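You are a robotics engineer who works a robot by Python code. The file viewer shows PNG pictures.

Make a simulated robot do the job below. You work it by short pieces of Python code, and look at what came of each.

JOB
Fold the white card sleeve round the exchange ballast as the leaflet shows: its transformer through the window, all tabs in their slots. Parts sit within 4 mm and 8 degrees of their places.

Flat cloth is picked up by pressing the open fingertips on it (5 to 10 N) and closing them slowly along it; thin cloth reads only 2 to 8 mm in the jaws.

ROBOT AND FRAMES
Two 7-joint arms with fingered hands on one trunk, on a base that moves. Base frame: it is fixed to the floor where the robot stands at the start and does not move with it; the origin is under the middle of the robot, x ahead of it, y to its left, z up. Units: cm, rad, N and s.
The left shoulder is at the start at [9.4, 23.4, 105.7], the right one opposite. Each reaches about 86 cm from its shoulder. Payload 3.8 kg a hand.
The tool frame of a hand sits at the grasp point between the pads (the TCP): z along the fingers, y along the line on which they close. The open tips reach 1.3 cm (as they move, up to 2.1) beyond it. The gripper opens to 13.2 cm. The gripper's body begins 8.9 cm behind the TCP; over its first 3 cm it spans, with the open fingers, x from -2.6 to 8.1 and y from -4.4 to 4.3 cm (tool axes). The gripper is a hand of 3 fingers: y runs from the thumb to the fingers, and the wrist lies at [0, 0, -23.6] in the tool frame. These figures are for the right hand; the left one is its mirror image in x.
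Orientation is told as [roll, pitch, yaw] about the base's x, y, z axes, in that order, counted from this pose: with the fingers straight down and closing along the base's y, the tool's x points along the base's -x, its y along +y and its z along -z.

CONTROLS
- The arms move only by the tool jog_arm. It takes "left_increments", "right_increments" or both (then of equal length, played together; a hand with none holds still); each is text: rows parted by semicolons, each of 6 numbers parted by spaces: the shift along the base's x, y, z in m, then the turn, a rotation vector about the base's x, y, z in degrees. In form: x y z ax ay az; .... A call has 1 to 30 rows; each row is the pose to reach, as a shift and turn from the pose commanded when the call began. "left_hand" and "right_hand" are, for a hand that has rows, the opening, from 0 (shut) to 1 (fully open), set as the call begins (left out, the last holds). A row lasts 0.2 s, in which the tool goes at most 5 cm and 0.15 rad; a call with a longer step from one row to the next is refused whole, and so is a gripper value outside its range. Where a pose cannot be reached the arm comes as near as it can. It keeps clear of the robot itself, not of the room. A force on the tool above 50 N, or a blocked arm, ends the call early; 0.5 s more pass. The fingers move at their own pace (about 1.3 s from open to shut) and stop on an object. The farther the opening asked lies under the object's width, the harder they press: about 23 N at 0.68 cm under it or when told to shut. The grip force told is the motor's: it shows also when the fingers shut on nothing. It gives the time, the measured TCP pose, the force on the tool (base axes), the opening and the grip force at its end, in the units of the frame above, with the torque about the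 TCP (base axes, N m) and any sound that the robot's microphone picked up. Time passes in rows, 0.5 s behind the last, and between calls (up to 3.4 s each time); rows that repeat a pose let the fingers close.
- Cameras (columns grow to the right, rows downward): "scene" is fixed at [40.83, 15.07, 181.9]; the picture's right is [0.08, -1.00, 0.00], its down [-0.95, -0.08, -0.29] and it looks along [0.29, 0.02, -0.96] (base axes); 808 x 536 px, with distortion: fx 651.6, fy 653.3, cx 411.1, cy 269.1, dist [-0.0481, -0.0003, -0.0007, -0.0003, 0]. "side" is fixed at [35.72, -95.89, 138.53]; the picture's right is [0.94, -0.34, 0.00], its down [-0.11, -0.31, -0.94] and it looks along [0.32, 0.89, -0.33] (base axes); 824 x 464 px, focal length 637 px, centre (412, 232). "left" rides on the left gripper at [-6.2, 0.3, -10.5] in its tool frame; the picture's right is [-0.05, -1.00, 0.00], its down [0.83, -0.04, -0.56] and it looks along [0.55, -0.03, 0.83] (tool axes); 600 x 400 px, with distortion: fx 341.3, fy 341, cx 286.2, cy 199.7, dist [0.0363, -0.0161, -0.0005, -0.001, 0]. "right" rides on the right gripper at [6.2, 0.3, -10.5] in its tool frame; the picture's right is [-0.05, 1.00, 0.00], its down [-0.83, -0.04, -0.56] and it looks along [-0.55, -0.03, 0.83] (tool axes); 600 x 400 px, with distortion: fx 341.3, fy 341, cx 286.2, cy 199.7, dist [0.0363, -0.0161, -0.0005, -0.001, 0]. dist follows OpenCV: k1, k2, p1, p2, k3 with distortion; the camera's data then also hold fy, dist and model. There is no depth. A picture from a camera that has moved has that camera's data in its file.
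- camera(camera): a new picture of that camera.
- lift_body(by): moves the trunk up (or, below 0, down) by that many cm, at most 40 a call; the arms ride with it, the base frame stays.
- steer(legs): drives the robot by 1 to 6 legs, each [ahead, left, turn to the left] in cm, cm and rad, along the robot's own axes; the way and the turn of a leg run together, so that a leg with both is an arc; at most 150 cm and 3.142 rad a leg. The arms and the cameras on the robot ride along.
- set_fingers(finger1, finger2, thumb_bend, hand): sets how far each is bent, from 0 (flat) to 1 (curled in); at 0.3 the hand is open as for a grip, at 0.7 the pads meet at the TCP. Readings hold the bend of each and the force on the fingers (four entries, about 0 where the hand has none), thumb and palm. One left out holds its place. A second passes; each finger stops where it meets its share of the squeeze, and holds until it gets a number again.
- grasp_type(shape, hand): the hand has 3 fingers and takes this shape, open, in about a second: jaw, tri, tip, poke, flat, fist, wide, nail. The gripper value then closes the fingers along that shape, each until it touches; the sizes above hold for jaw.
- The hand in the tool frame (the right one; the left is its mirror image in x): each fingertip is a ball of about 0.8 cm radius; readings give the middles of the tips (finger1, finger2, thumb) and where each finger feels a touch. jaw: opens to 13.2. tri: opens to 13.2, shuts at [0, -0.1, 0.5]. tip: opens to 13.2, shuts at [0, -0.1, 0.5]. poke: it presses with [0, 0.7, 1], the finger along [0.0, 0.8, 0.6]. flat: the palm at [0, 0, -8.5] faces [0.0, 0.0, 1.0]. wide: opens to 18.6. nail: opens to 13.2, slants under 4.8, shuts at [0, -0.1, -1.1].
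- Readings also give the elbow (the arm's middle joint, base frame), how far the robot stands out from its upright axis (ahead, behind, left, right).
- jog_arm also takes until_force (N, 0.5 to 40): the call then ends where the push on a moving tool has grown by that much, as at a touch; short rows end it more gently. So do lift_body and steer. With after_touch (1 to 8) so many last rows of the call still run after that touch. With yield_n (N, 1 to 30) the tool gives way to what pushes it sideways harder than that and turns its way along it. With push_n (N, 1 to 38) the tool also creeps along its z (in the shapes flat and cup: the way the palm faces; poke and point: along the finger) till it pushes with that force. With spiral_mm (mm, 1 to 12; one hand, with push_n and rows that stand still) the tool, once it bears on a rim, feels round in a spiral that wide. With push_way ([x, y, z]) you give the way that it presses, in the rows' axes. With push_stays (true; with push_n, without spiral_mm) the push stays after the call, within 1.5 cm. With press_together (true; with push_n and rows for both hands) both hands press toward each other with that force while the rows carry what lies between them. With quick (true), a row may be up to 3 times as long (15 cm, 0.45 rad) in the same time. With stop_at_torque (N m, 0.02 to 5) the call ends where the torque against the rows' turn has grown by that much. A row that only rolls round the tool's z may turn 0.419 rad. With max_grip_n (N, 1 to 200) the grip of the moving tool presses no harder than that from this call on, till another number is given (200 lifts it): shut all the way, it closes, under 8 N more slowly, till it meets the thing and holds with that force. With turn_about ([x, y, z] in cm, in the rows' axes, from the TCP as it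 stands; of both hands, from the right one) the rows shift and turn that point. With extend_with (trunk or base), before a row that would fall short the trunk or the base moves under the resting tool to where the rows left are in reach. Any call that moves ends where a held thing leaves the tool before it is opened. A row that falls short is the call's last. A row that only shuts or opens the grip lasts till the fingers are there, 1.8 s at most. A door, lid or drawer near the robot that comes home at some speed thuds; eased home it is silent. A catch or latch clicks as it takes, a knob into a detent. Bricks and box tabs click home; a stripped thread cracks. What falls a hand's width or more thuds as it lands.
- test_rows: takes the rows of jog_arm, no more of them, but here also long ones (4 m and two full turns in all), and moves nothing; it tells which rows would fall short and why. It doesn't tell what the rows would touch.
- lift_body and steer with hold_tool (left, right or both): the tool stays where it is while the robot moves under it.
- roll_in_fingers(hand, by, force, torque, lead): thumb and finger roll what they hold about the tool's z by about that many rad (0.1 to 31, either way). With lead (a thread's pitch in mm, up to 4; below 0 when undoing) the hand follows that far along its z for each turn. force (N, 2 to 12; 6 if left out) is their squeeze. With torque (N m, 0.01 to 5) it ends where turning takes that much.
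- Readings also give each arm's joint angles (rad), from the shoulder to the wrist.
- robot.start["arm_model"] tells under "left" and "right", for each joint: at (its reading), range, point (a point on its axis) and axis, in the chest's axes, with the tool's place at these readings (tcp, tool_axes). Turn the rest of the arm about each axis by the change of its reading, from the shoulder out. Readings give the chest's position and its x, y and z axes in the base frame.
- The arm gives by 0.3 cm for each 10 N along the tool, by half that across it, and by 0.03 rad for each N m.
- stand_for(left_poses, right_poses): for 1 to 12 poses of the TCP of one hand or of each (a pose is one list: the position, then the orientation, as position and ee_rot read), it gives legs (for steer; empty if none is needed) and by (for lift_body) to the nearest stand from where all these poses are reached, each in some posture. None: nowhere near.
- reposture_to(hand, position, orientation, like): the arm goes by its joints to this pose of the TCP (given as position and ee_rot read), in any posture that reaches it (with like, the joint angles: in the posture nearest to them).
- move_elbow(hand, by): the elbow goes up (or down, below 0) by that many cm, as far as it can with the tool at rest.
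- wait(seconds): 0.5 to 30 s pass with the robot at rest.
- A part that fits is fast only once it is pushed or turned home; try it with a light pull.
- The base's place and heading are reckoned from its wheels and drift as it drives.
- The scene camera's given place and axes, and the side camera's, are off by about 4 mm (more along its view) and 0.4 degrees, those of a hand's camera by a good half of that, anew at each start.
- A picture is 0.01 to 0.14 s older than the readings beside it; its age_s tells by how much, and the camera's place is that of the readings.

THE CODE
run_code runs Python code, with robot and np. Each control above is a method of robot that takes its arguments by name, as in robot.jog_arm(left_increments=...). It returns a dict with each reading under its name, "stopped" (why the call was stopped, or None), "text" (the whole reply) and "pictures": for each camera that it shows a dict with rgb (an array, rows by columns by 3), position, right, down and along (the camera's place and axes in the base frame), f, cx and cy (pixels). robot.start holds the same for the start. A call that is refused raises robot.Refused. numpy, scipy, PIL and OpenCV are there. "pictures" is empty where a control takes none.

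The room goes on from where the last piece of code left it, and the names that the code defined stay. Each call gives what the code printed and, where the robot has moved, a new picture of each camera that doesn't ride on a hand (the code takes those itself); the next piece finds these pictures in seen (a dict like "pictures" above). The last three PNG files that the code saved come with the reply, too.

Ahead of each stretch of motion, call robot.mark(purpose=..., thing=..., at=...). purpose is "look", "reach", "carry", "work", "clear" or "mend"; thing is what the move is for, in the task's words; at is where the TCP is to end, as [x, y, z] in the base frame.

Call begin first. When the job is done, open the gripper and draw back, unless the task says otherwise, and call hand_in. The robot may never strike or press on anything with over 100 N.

Request:
begin()

```text
The code runs in /workdir/runs/start0.
clock: 0.0
left_position: [51.63, 32.28, 104.79]
left_ee_rot: [-0.002, 0.0, -0.001]
left_force: [-0.4, -0.4, 0.3]
left_moment: [-0.02, 0.04, 0.02]
left_finger_gap: 13.18
left_grip_force: 0.0
left_shape: jaw
left_bend: [0.3, 0.3, 0.3]
left_finger forces: [0.0, 0.0, 0.0, 0.0, 0.0, 0.0]
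left_fingertips: [[-1.17, 7.39, 0.46], [1.2, 7.34, 0.48], [-0.03, -7.45, 0.38]]
left_joint angles: [2.149, 1.424, -1.056, 1.534, -1.304, 2.011, -0.878]
left_elbow: [29.3, 47.02, 115.02]
right_position: [41.17, -15.41, 104.83]
right_ee_rot: [0.001, 0.0, -0.003]
right_force: [0.3, 0.0, -0.1]
right_moment: [0.0, 0.04, -0.02]
right_finger_gap: 13.19
right_grip_force: 0.1
right_shape: jaw
right_bend: [0.3, 0.3, 0.3]
right_finger forces: [0.1, 0.1, 0.0, 0.1, 0.0, 0.0]
right_fingertips: [[1.18, 7.4, 0.44], [-1.2, 7.43, 0.56], [0.01, -7.5, 0.44]]
right_joint angles: [2.145, 1.161, -0.84, 1.944, 2.04, -2.011, -0.138]
right_elbow: [34.86, -41.04, 114.94]
trunk travel left (down, up): [-35.0, 13.2]
robot x, y, heading: [-0.11, -0.06, 0.002]
stands out: [60.3, 28.0, 53.9, 48.4]
chest position: [4.65, 0.08, 104.88]
chest axes: [[0.874, 0.0, -0.4859], [0.0, 1.0, 0.0], [0.4859, 0.0, 0.874]]
at 0 s; pictures: scene, side
```

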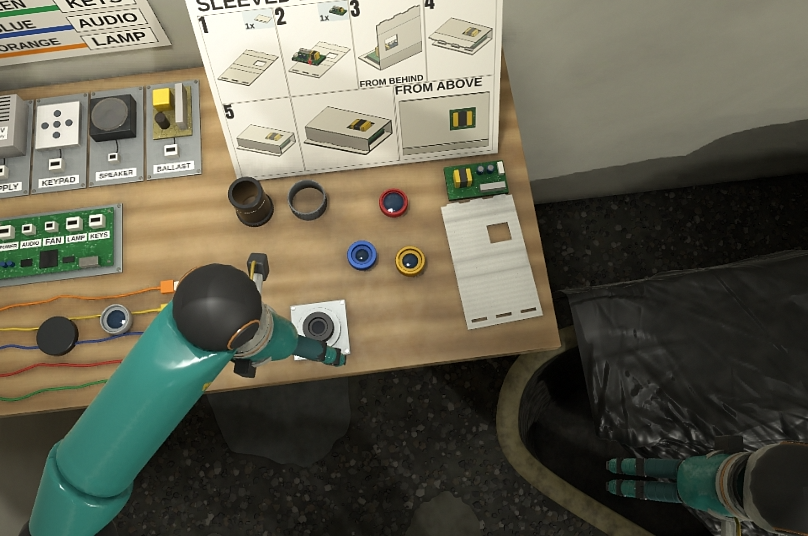

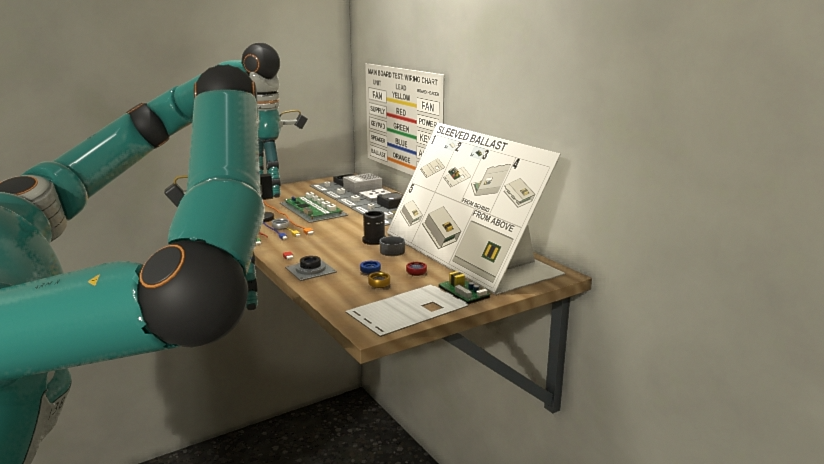

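```python
from PIL import Image
import cv2, json
S=robot.start
print(S.keys())
for k,v in S['pictures'].items():
    print(k,{a:(b if a!='rgb' else b.shape) for a,b in v.items()})
def crop(img,box,s,name):
    im=Image.fromarray(img).crop(box)
    im=im.resize((int(im.width*s),int(im.height*s)),Image.LANCZOS); im.save(name); return im
sc=S['pictures']['scene']['rgb']; sd=S['pictures']['side']['rgb']
crop(sc,(185,0,515,185),4.5,'a.png')
crop(sc,(420,145,570,345),6,'b.png')
crop(sd,(330,110,600,370),5,'c.png')
print(S['arm_model'])
```

```text
dict_keys(['stopped', 'text', 'clock', 'left_position', 'left_ee_rot', 'left_force', 'left_moment', 'left_finger_gap', 'left_grip_force', 'left_shape', 'left_bend', 'left_finger forces', 'left_fingertips', 'left_joint angles', 'left_elbow', 'right_position', 'right_ee_rot', 'right_force', 'right_moment', 'right_finger_gap', 'right_grip_force', 'right_shape', 'right_bend', 'right_finger forces', 'right_fingertips', 'right_joint angles', 'right_elbow', 'trunk travel left (down, up)', 'robot x, y, heading', 'stands out', 'chest position', 'chest axes', 'pictures', 'arm_model'])
scene {'position': array([ 40.83,  15.07, 181.9 ]), 'right': array([ 0.0817, -0.9967,  0.    ]), 'down': array([-0.9543, -0.0782, -0.2885]), 'along': array([ 0.2876,  0.0236, -0.9575]), 'f': 651.6, 'cx': 411.1, 'cy': 269.1, 'fy': 653.3, 'dist': array([-0.0481, -0.0003, -0.0007, -0.0003,  0.    ]), 'model': 'radial', 'age_s': 0.089, 'rgb': (536, 808, 3)}
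right {'position': array([ 34.97, -15.1 , 115.36]), 'right': array([5.190e-02, 9.987e-01, 9.000e-04]), 'down': array([ 0.8306, -0.0437,  0.5552]), 'along': array([ 0.5544, -0.0281, -0.8318]), 'f': 341.3, 'cx': 286.2, 'cy': 199.7, 'fy': 341.0, 'dist': array([ 0.0363, -0.0161, -0.0005, -0.001 ,  0.    ]), 'model': 'radial', 'age_s': 0.022, 'rgb': (400, 600, 3)}
left {'position': array([ 57.66,  32.69, 115.45]), 'right': array([ 0.0518, -0.9986,  0.0017]), 'down': array([-0.8311, -0.0422,  0.5544]), 'along': array([-0.5537, -0.0301, -0.8322]), 'f': 341.3, 'cx': 286.2, 'cy': 199.7, 'fy': 341.0, 'dist': array([ 0.0363, -0.0161, -0.0005, -0.001 ,  0.    ]), 'model': 'radial', 'age_s': 0.043, 'rgb': (400, 600, 3)}
side {'position': array([ 35.72, -95.89, 138.53]), 'right': array([ 0.9404, -0.34  ,  0.    ]), 'down': array([-0.1132, -0.3129, -0.943 ]), 'along': array([ 0.3207,  0.8868, -0.3328]), 'f': 637.4, 'cx': 412.0, 'cy': 232.0, 'age_s': 0.078, 'rgb': (464, 824, 3)}
{'left': {'at': [2.14763, 1.42332, -1.0554, 1.5338, -1.30446, 2.00992, -0.8772], 'range': [[-1.15192, 2.96706], [-0.40143, 2.56563], [-2.56563, 2.56563], [0.03491, 2.51327], [-2.86234, 2.86234], [-2.00713, 2.00713], [-3.00197, 3.00197]], 'point': [[2.0, 17.39, 0.0], [3.71, 23.36, 3.01], [7.22, 31.02, 7.77], [16.55, 47.08, 20.92], [21.41, 43.98, 29.06], [29.54, 32.27, 43.42], [32.21, 32.27, 38.61]], 'axis': [[0.0, -0.9553, -0.2955], [-0.5454, -0.2477, 0.8007], [-0.3626, -0.7916, -0.4919], [0.847, -0.0598, -0.5282], [-0.4018, 0.5785, -0.7099], [0.5587, 0.7691, 0.3105], [-0.4859, 0.0001, 0.874]], 'slides': [False, False, False, False, False, False, False], 'tcp': [41.02, 32.27, 22.76], 'tool_axes': [[-0.874, -0.0002, -0.4859], [-0.0001, 1.0, -0.0002], [0.4859, -0.0001, -0.874]]}, 'right': {'at': [2.14588, 1.15977,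 -0.83915, 1.9436, 2.04012, -2.0101, -0.13806], 'range': [[-1.15192, 2.96706], [-0.40143, 2.56563], [-2.56563, 2.56563], [0.03491, 2.51327], [-2.86234, 2.86234], [-2.00713, 2.00713], [-3.00197, 3.00197]], 'point': [[2.0, -17.39, 0.0], [3.71, -23.36, 3.01], [9.01, -29.35, 8.45], [21.69, -41.19, 23.18], [22.39, -33.58, 29.6], [20.43, -15.45, 38.36], [23.1, -15.44, 33.55]], 'axis': [[0.0, -0.9553, 0.2955], [0.5438, -0.248, -0.8017], [0.5476, -0.619, 0.563], [-0.8295, -0.3133, 0.4624], [-0.0972, 0.8962, 0.4329], [0.8657, -0.1385, 0.4811], [0.4858, 0.0004, -0.8741]], 'slides': [False, False, False, False, False, False, False], 'tcp': [31.91, -15.44, 17.7], 'tool_axes': [[-0.8741, 0.001, -0.4858], [0.0007, 1.0, 0.0008], [0.4858, 0.0004, -0.8741]]}}
at 0 s; pictures: a.png, b.png, c.png
```

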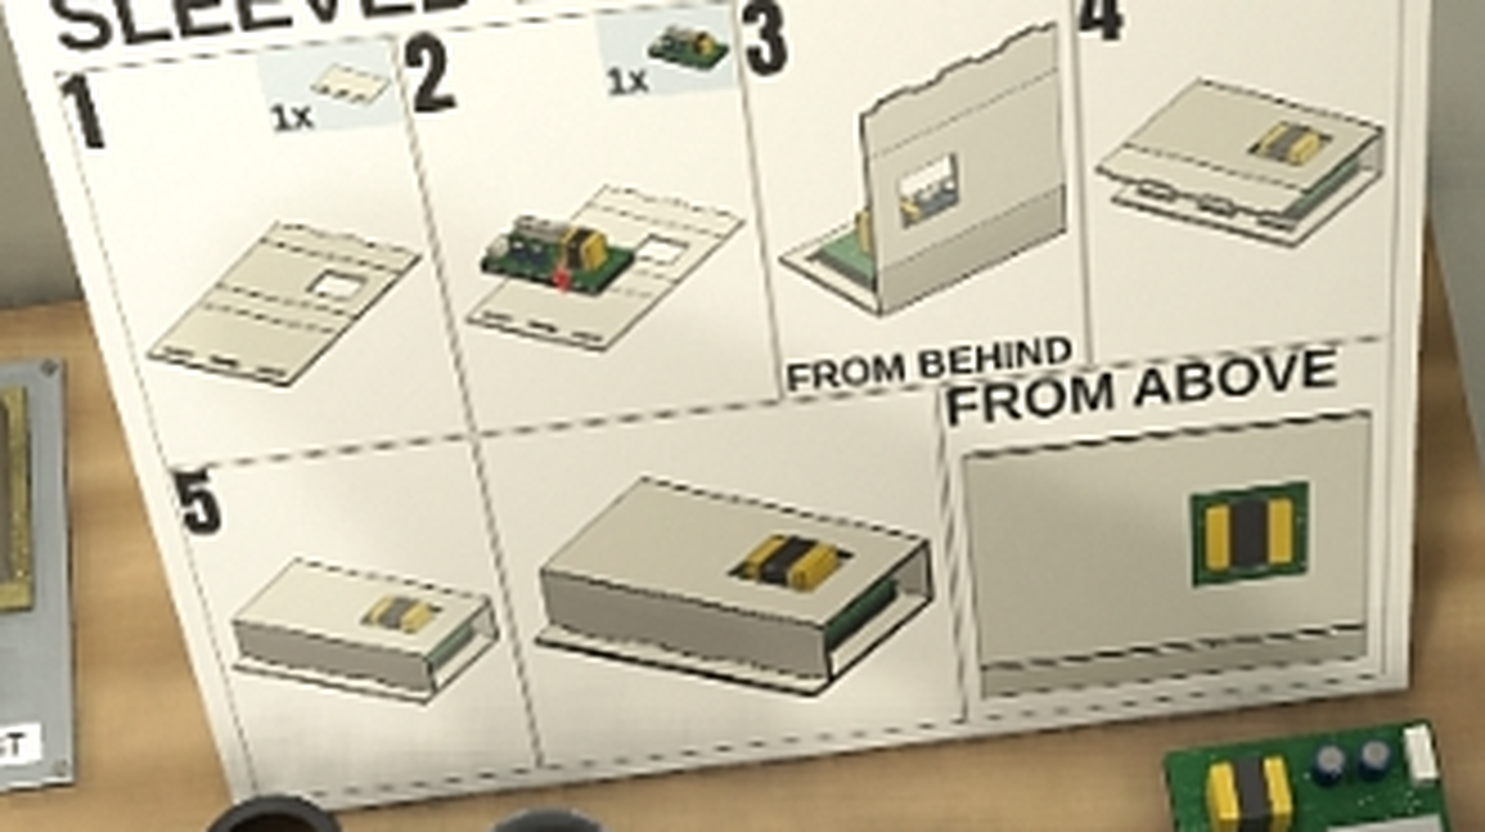

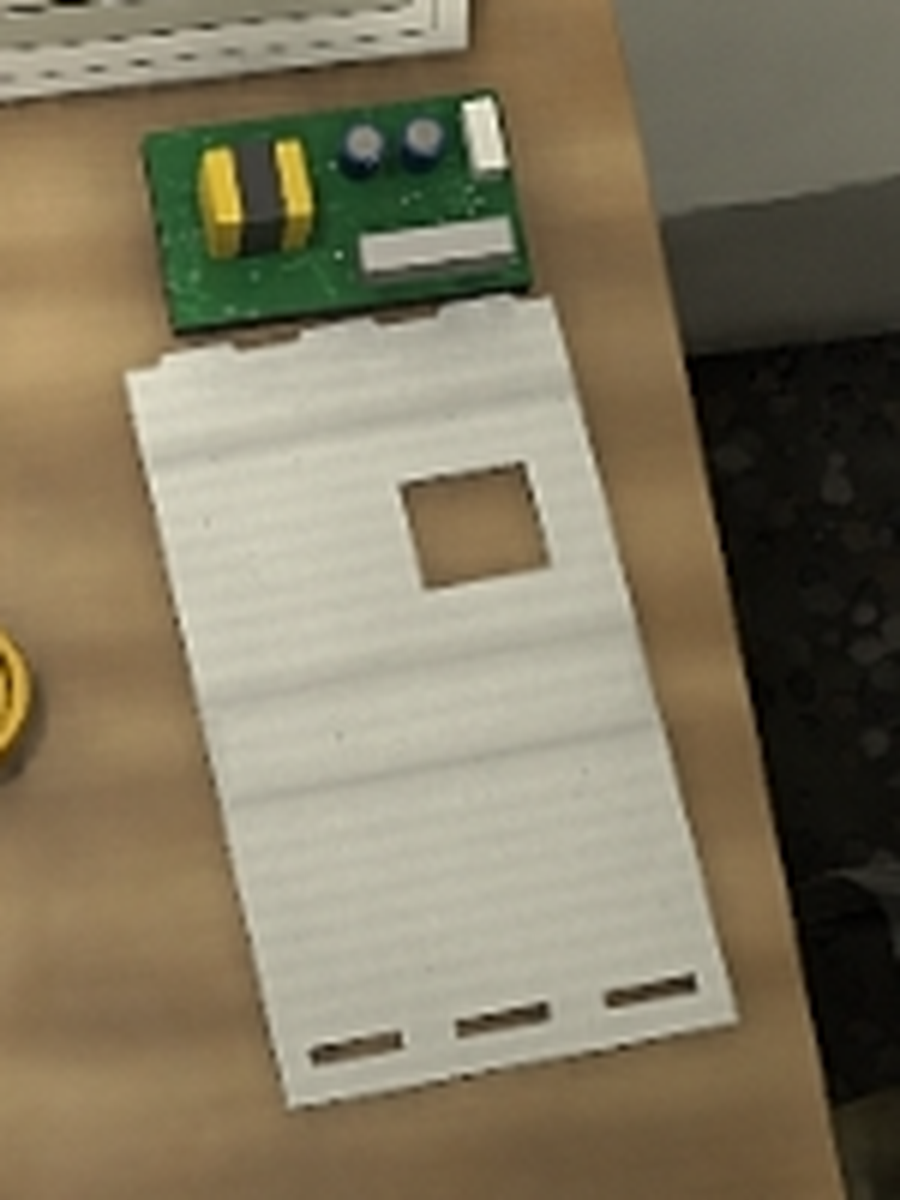

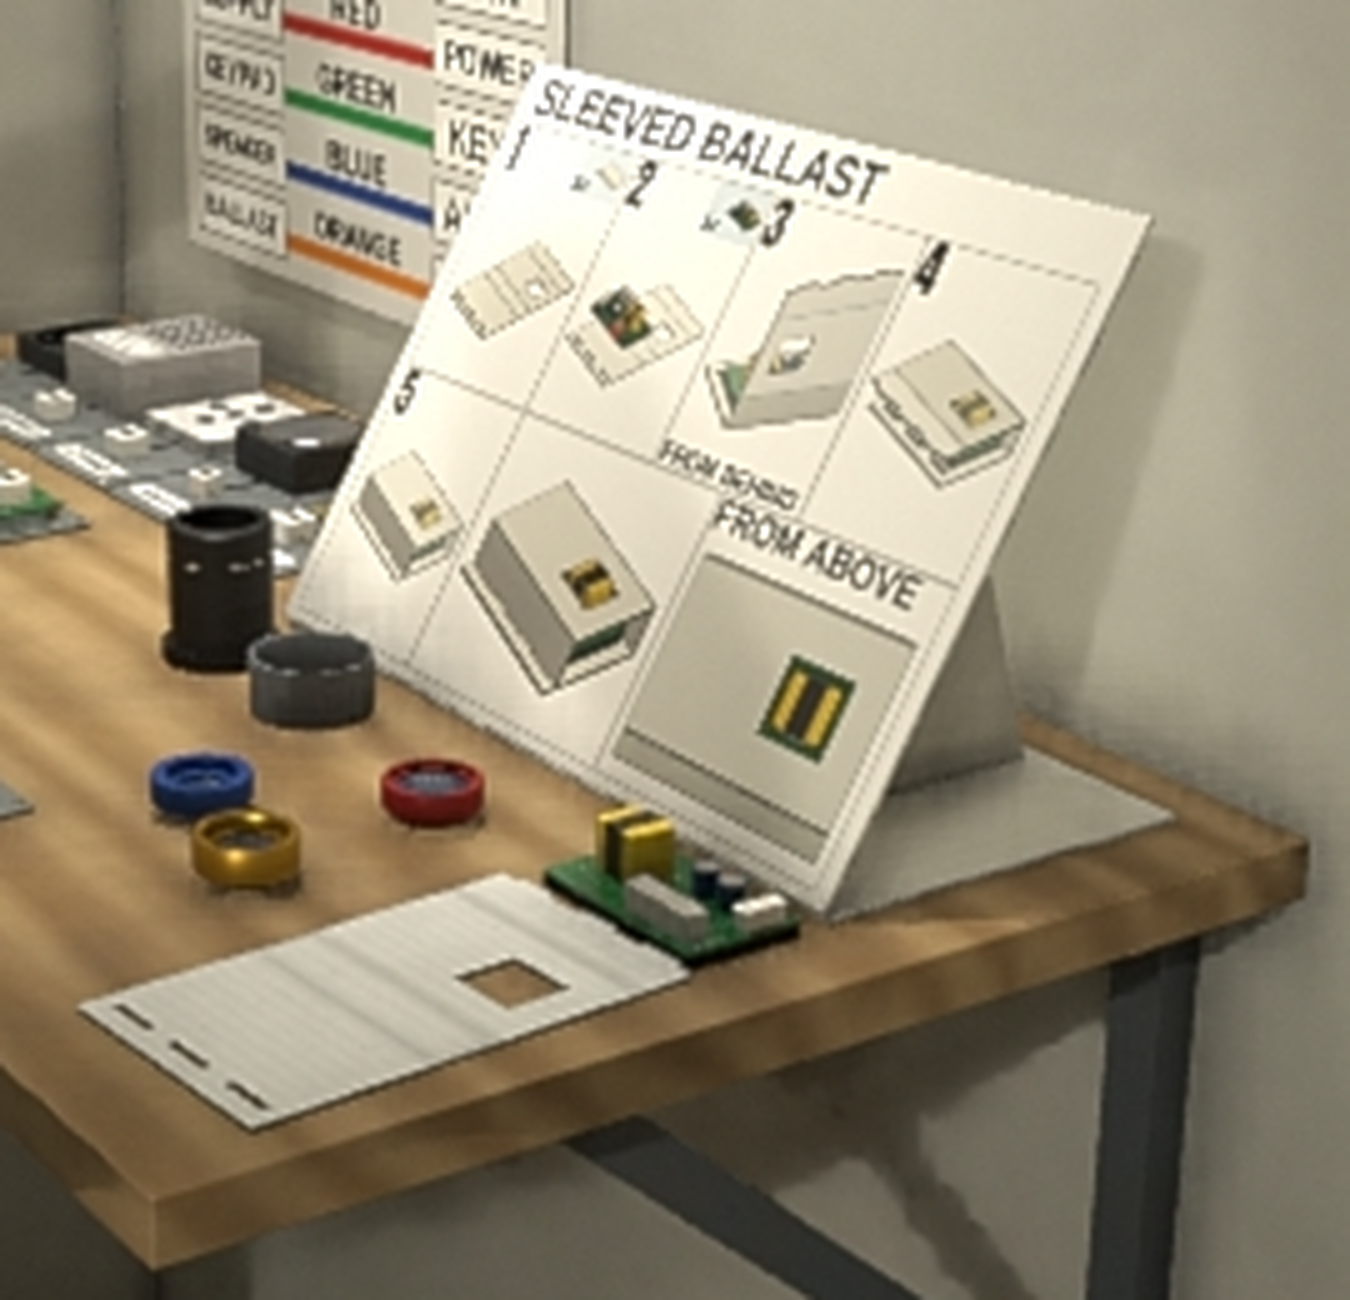

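```python
def avg(cam,n=8):
    ims=[];p=None
    for i in range(n):
        r=robot.camera(camera=cam); p=r['pictures'][cam]; ims.append(p['rgb'].astype(float))
    p=dict(p); p['rgb']=np.clip(np.mean(ims,0),0,255).astype(np.uint8); return p
P0={c:avg(c) for c in ['scene','side','left','right']}
Image.fromarray(np.hstack([P0['left']['rgb'],P0['right']['rgb']])).save('a.png')
def Kd(p):
    K=np.array([[p['f'],0,p['cx']],[0,p.get('fy',p['f']),p['cy']],[0,0,1.]]); d=np.array(p.get('dist',np.zeros(5)),float); return K,d
def ray(p,u,v):
    K,d=Kd(p); x,y=cv2.undistortPoints(np.array([[[u,v]]],float),K,d)[0,0]
    r=x*p['right']+y*p['down']+p['along']; return r/np.linalg.norm(r)
def onz(p,u,v,z):
    r=ray(p,u,v); return p['position']+r*(z-p['position'][2])/r[2]
def proj(p,X):
    X=np.atleast_2d(np.array(X,float)); K,d=Kd(p)
    R=np.array([p['right'],p['down'],p['along']]); Y=(X-p['position'])@R.T
    return cv2.projectPoints(Y,np.zeros(3),np.zeros(3),K,d)[0][:,0]
def tri(*obs):
    A=np.zeros((3,3));b=np.zeros(3)
    for p,u,v in obs:
        r=ray(p,u,v);M=np.eye(3)-np.outer(r,r);A+=M;b+=M@p['position']
    X=np.linalg.solve(A,b); return X,[np.round(proj(p,X)[0]-[u,v],1) for p,u,v in obs]
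np.set_printoptions(precision=3,suppress=True,linewidth=160)
def b2(x,y): return (P0['scene'],420+x/6-.5,145+y/6-.5)
def c2(x,y): return (P0['side'],330+x/5-.5,110+y/5-.5)
for n,a,b in [('near left',(288,1108),(78,1007)),('near right',(738,1020),(250,1130)),('far right',(551,297),(692,972)),('far left',(125,373),(500,874)),('win nr',(551,567),(515,1007)),('win fl',(400,484),(511,959)),('pcb fr',(498,92),(799,921)),('pcb nl',(172,328),(543,870))]:
    print(n,*tri(b2(*a),c2(*b)))
crop(P0['scene']['rgb'],(430,150,530,225),13,'b.png')
crop(P0['side']['rgb'],(420,255,500,315),16,'c.png')
```

```text
near left [60.65   8.281 85.605] [array([-0.6,  2.7]), array([ 2.2, -0.6])]
near right [63.826 -2.908 85.652] [array([-0.6,  2.5]), array([ 2.2, -0.7])]
far right [82.93   2.622 86.007] [array([-0.8,  2.5]), array([ 2. , -0.9])]
far left [79.702 13.766 85.894] [array([-1. ,  3.5]), array([ 2.7, -1.1])]
win nr [75.525  2.291 85.885] [array([-0.5,  1.8]), array([ 1.5, -0.6])]
win fl [77.238  6.373 85.83 ] [array([-0.9,  3.4]), array([ 2.7, -1.1])]
pcb fr [88.364  4.368 86.57 ] [array([-1. ,  3.2]), array([ 2.5, -1.3])]
pcb nl [81.003 12.61  86.32 ] [array([-0.8,  2.9]), array([ 2.2, -1. ])]
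at 0 s; pictures: a.png, b.png, c.png
```

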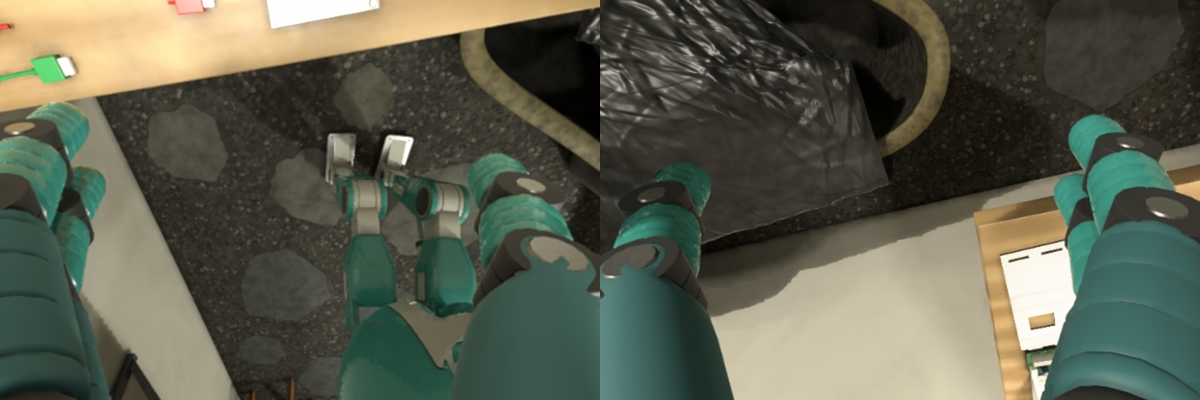

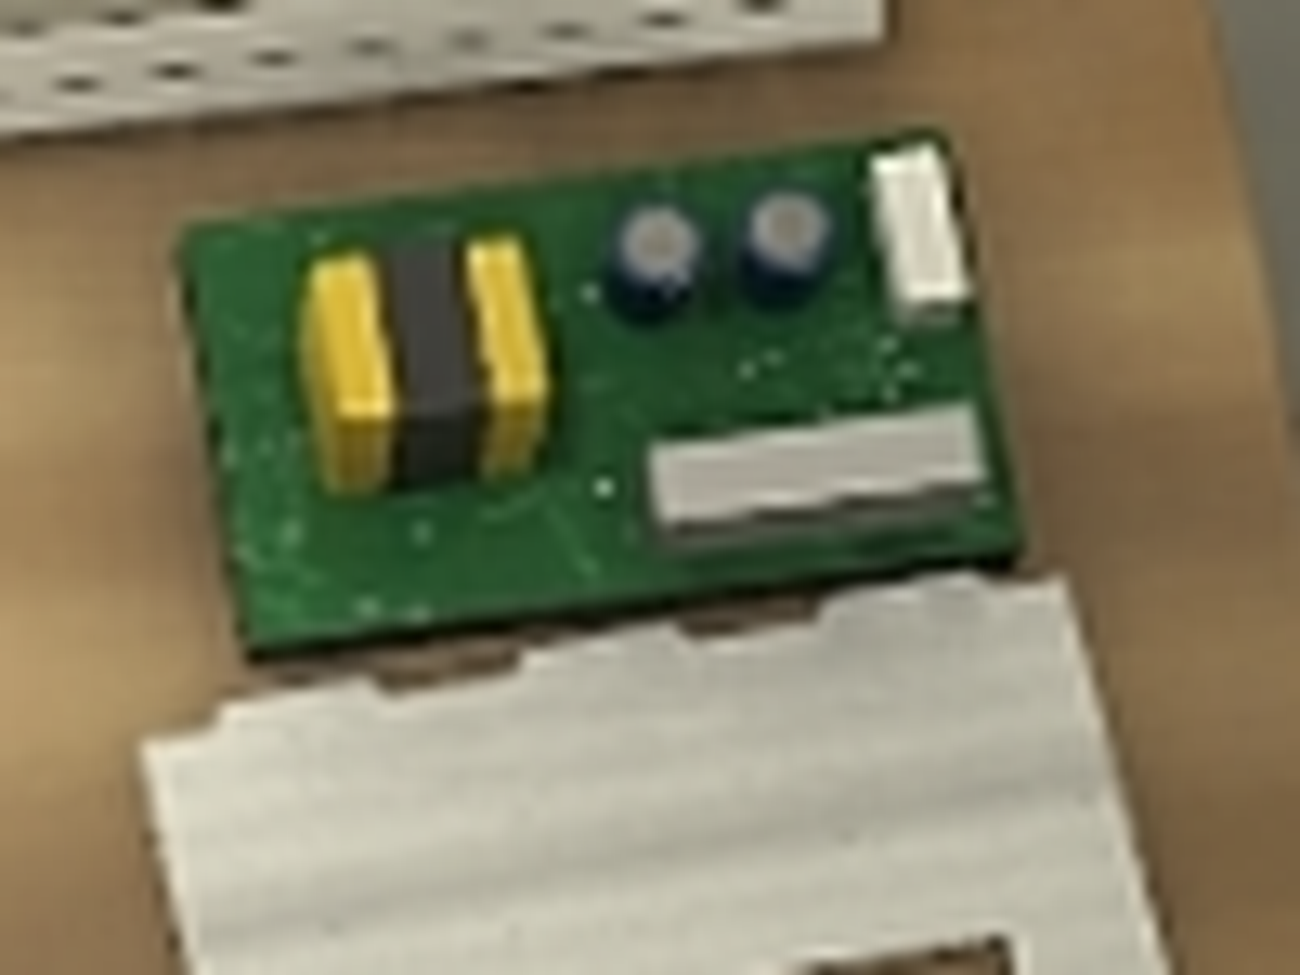

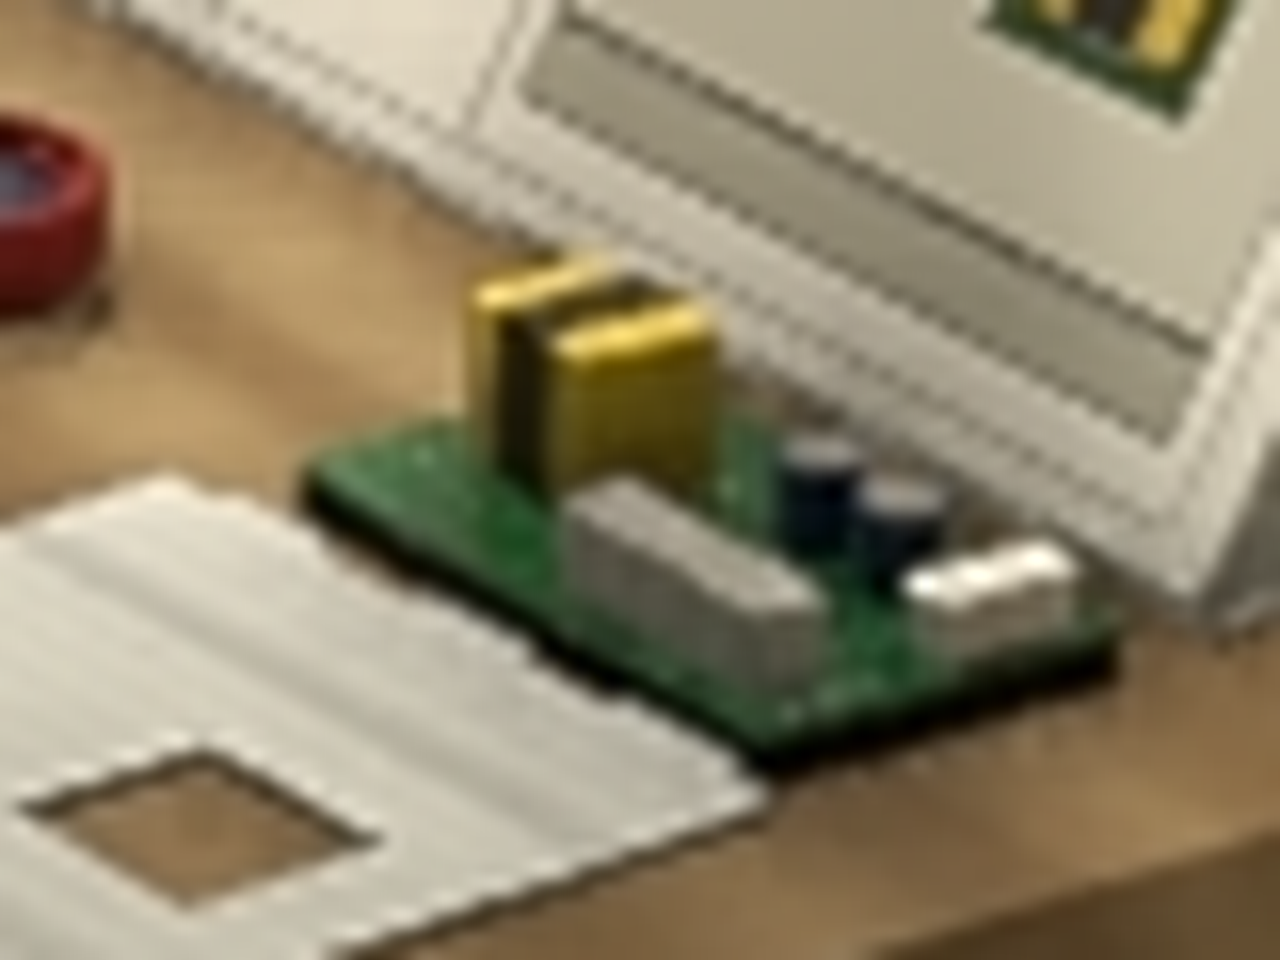

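```python
def ortho(p,O,e1,e2,r1,r2,s,grid=1.0,name=None,gcol=(255,0,0)):
    # image right = e1, image down = e2
    a=np.arange(r1[0],r1[1],1/s);b=np.arange(r2[0],r2[1],1/s)
    A,B=np.meshgrid(a,b);X=O+A[...,None]*e1+B[...,None]*e2
    K,d=Kd(p);R=np.array([p['right'],p['down'],p['along']]);Y=(X-p['position'])@R.T
    x=Y[...,0]/Y[...,2];y=Y[...,1]/Y[...,2];r2_=x*x+y*y
    f=1+d[0]*r2_+d[1]*r2_**2
    xd=x*f+2*d[2]*x*y+d[3]*(r2_+2*x*x);yd=y*f+d[2]*(r2_+2*y*y)+2*d[3]*x*y
    im=cv2.remap(p['rgb'],(K[0,0]*xd+K[0,2]).astype('f4'),(K[1,1]*yd+K[1,2]).astype('f4'),cv2.INTER_CUBIC)
    im=np.ascontiguousarray(im)
    if grid:
        for g in np.arange(np.ceil(r1[0]),r1[1],grid):
            xx=int(round((g-r1[0])*s)); cv2.putText(im,'%g'%g,(xx-6,12),0,.4,gcol,1)
            for h in np.arange(np.ceil(r2[0]),r2[1],grid):
                yy=int(round((h-r2[0])*s)); cv2.circle(im,(xx,yy),1,gcol,-1)
        for h in np.arange(np.ceil(r2[0]),r2[1],grid):
            cv2.putText(im,'%g'%h,(2,int(round((h-r2[0])*s))+4),0,.4,gcol,1)
    if name: Image.fromarray(im).save(name)
    return im
zc=85.75
nl=onz(*b2(288,1108),zc);nr=onz(*b2(738,1020),zc);fr=onz(*b2(551,297),zc);fl=onz(*b2(125,373),zc)
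print(nl,nr,fr,fl)
U=(fl+fr-nl-nr);U/=np.linalg.norm(U);Z=np.array([0,0,1.]);V=np.cross(Z,U);O=(nl+nr)/2
print(O,U,np.degrees(np.arctan2(U[1],U[0])))
ortho(P0['scene'],O,U,-V,(-6,31),(-14,10),40,name='a.png')
# leaflet
print(tri((P0['scene'],497.3,152.3),(P0['side'],494.5,292.3)))
print(tri((P0['scene'],237.8,179.5),(P0['side'],387.3,232)))
src=np.float32([[197,15.5],[499.5,-11],[492.5,150],[241,176]])
crop(P0['scene']['rgb'],(295,75,505,175),7,'b.png')
crop(P0['scene']['rgb'],(205,0,505,100),5,'c.png')
```

```text
[61.04   8.235 85.75 ] [64.199 -2.962 85.75 ] [83.486  2.484 85.75 ] [80.379 13.657 85.75 ]
[62.62   2.636 85.75 ] [0.963 0.271 0.   ] 15.715720212425891
(array([89.867,  5.212, 86.236]), [array([-0.9,  2.9]), array([ 2.3, -1.1])])
(array([81.444, 46.471, 86.109]), [array([-1.1,  4.7]), array([ 2.9, -1.2])])
at 0 s; pictures: a.png, b.png, c.png
```

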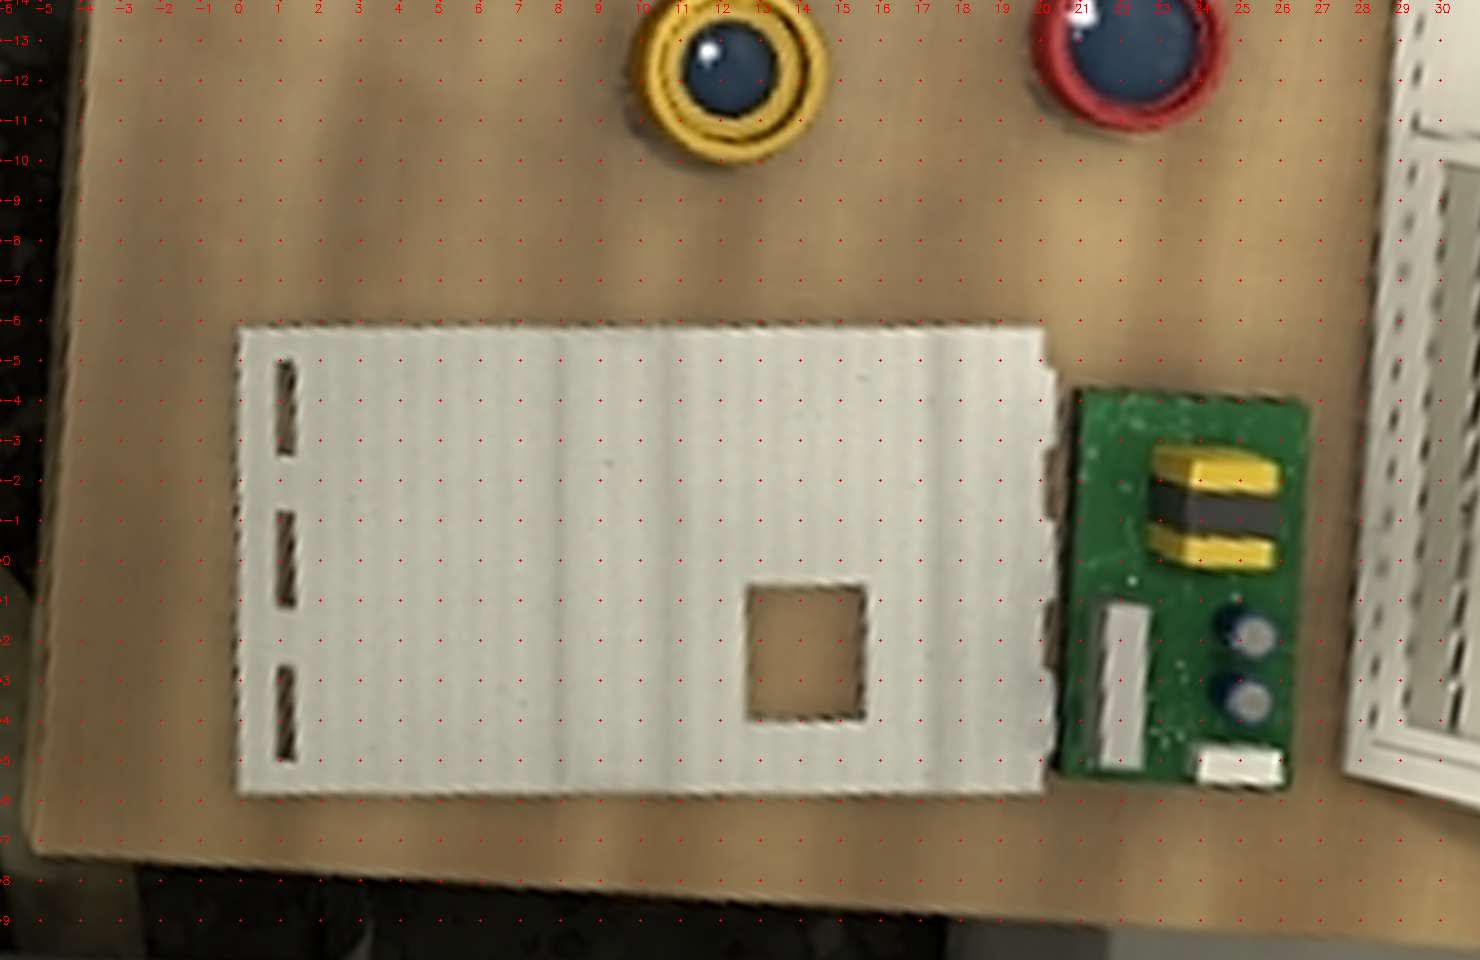

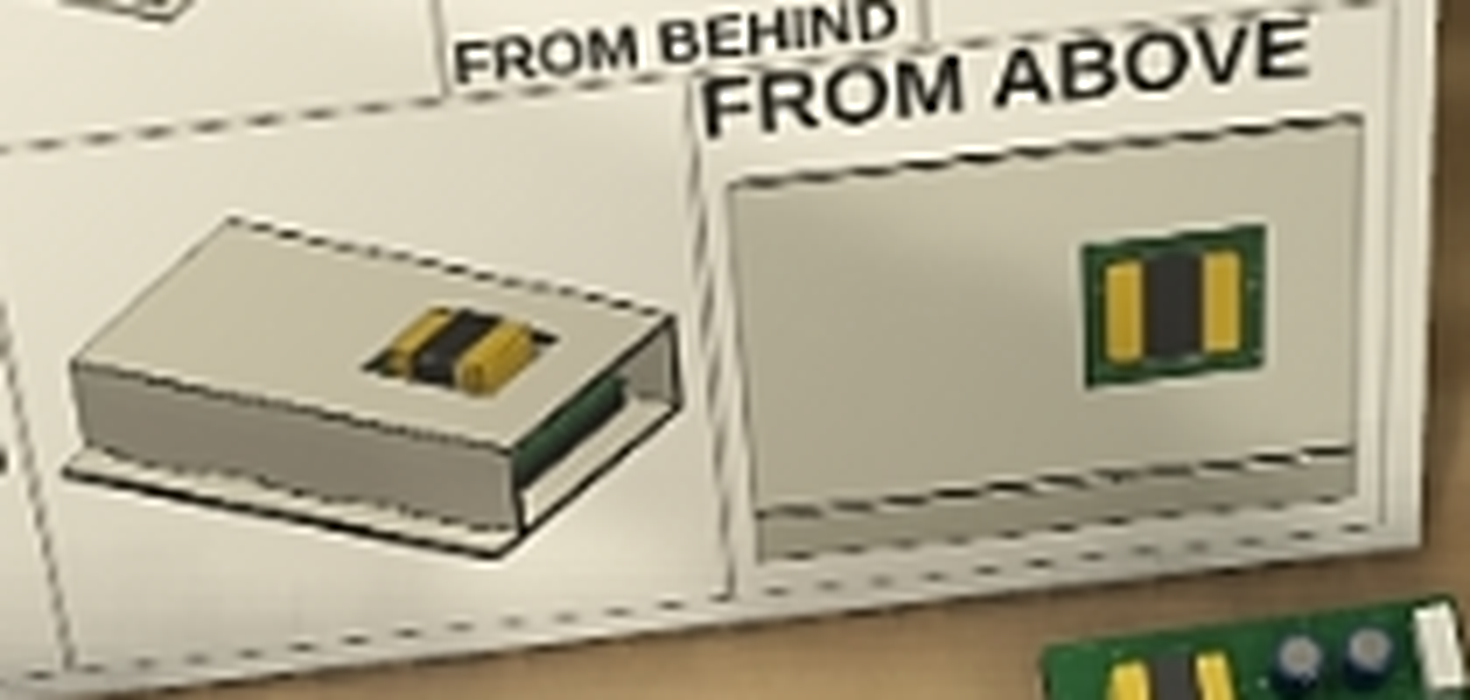

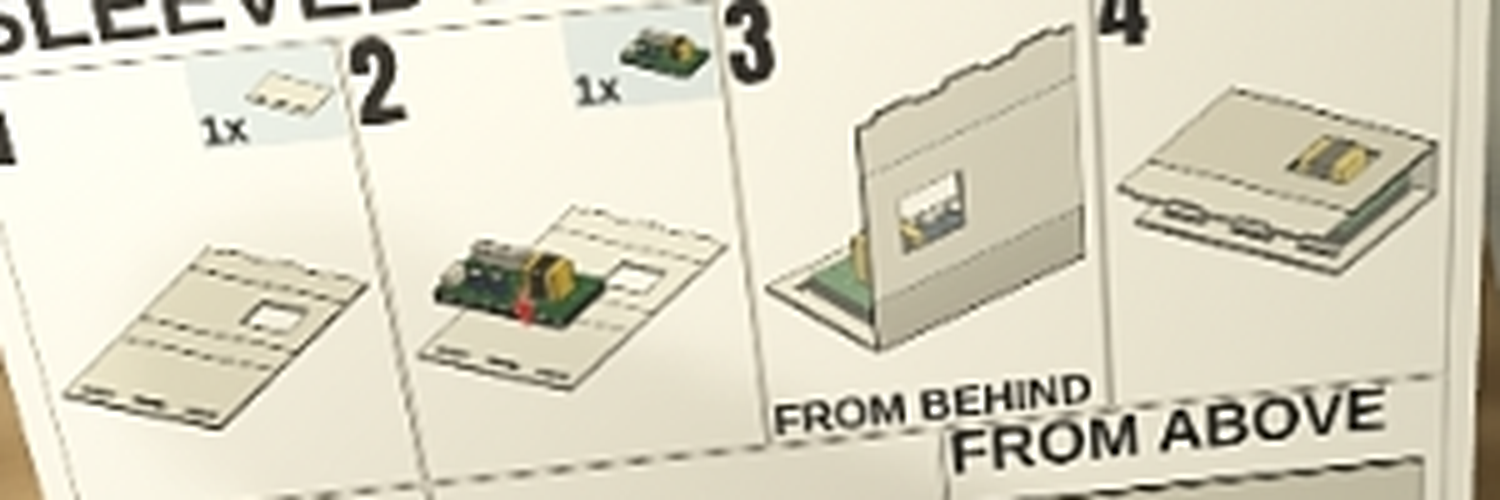

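```python
crop(P0['scene']['rgb'],(480,230,808,536),3.5,'a.png')
crop(np.ascontiguousarray(P0['right']['rgb']),(0,0,600,400),2.4,'b.png')
crop(np.ascontiguousarray(P0['left']['rgb']),(0,0,600,400),2.4,'c.png')
print(tri((P0['scene'],561,290),(P0['right'],289,183)))
print(tri((P0['scene'],560,348),(P0['right'],375,212),(P0['side'],361,350)))
for z in (0,40,60): print(z,onz(P0['scene'],497,420,z),onz(P0['right'],349,60,z),onz(P0['left'],460,45,z))
print(onz(P0['left'],342,134,3),onz(P0['left'],398,136,3))
```

```text
(array([ 82.649, -16.651,  35.563]), [array([ 0.4, -0.3]), array([ 0.3, -0.3])])
(array([59.034, -5.938, 84.491]), [array([-0.4,  3.2]), array([2.7, 9.3]), array([-1.4,  4.2])])
0 [54.519 -7.385  0.   ] [59.617  3.709  0.   ] [ 41.035 -22.259   0.   ]
40 [51.509 -2.447 40.   ] [51.071 -2.813 40.   ] [46.795 -3.221 40.   ]
60 [50.004  0.022 60.   ] [46.798 -6.074 60.   ] [49.675  6.298 60.   ]
[11.472 10.527  3.   ] [11.671 -9.187  3.   ]
at 0 s; pictures: a.png, b.png, c.png
```

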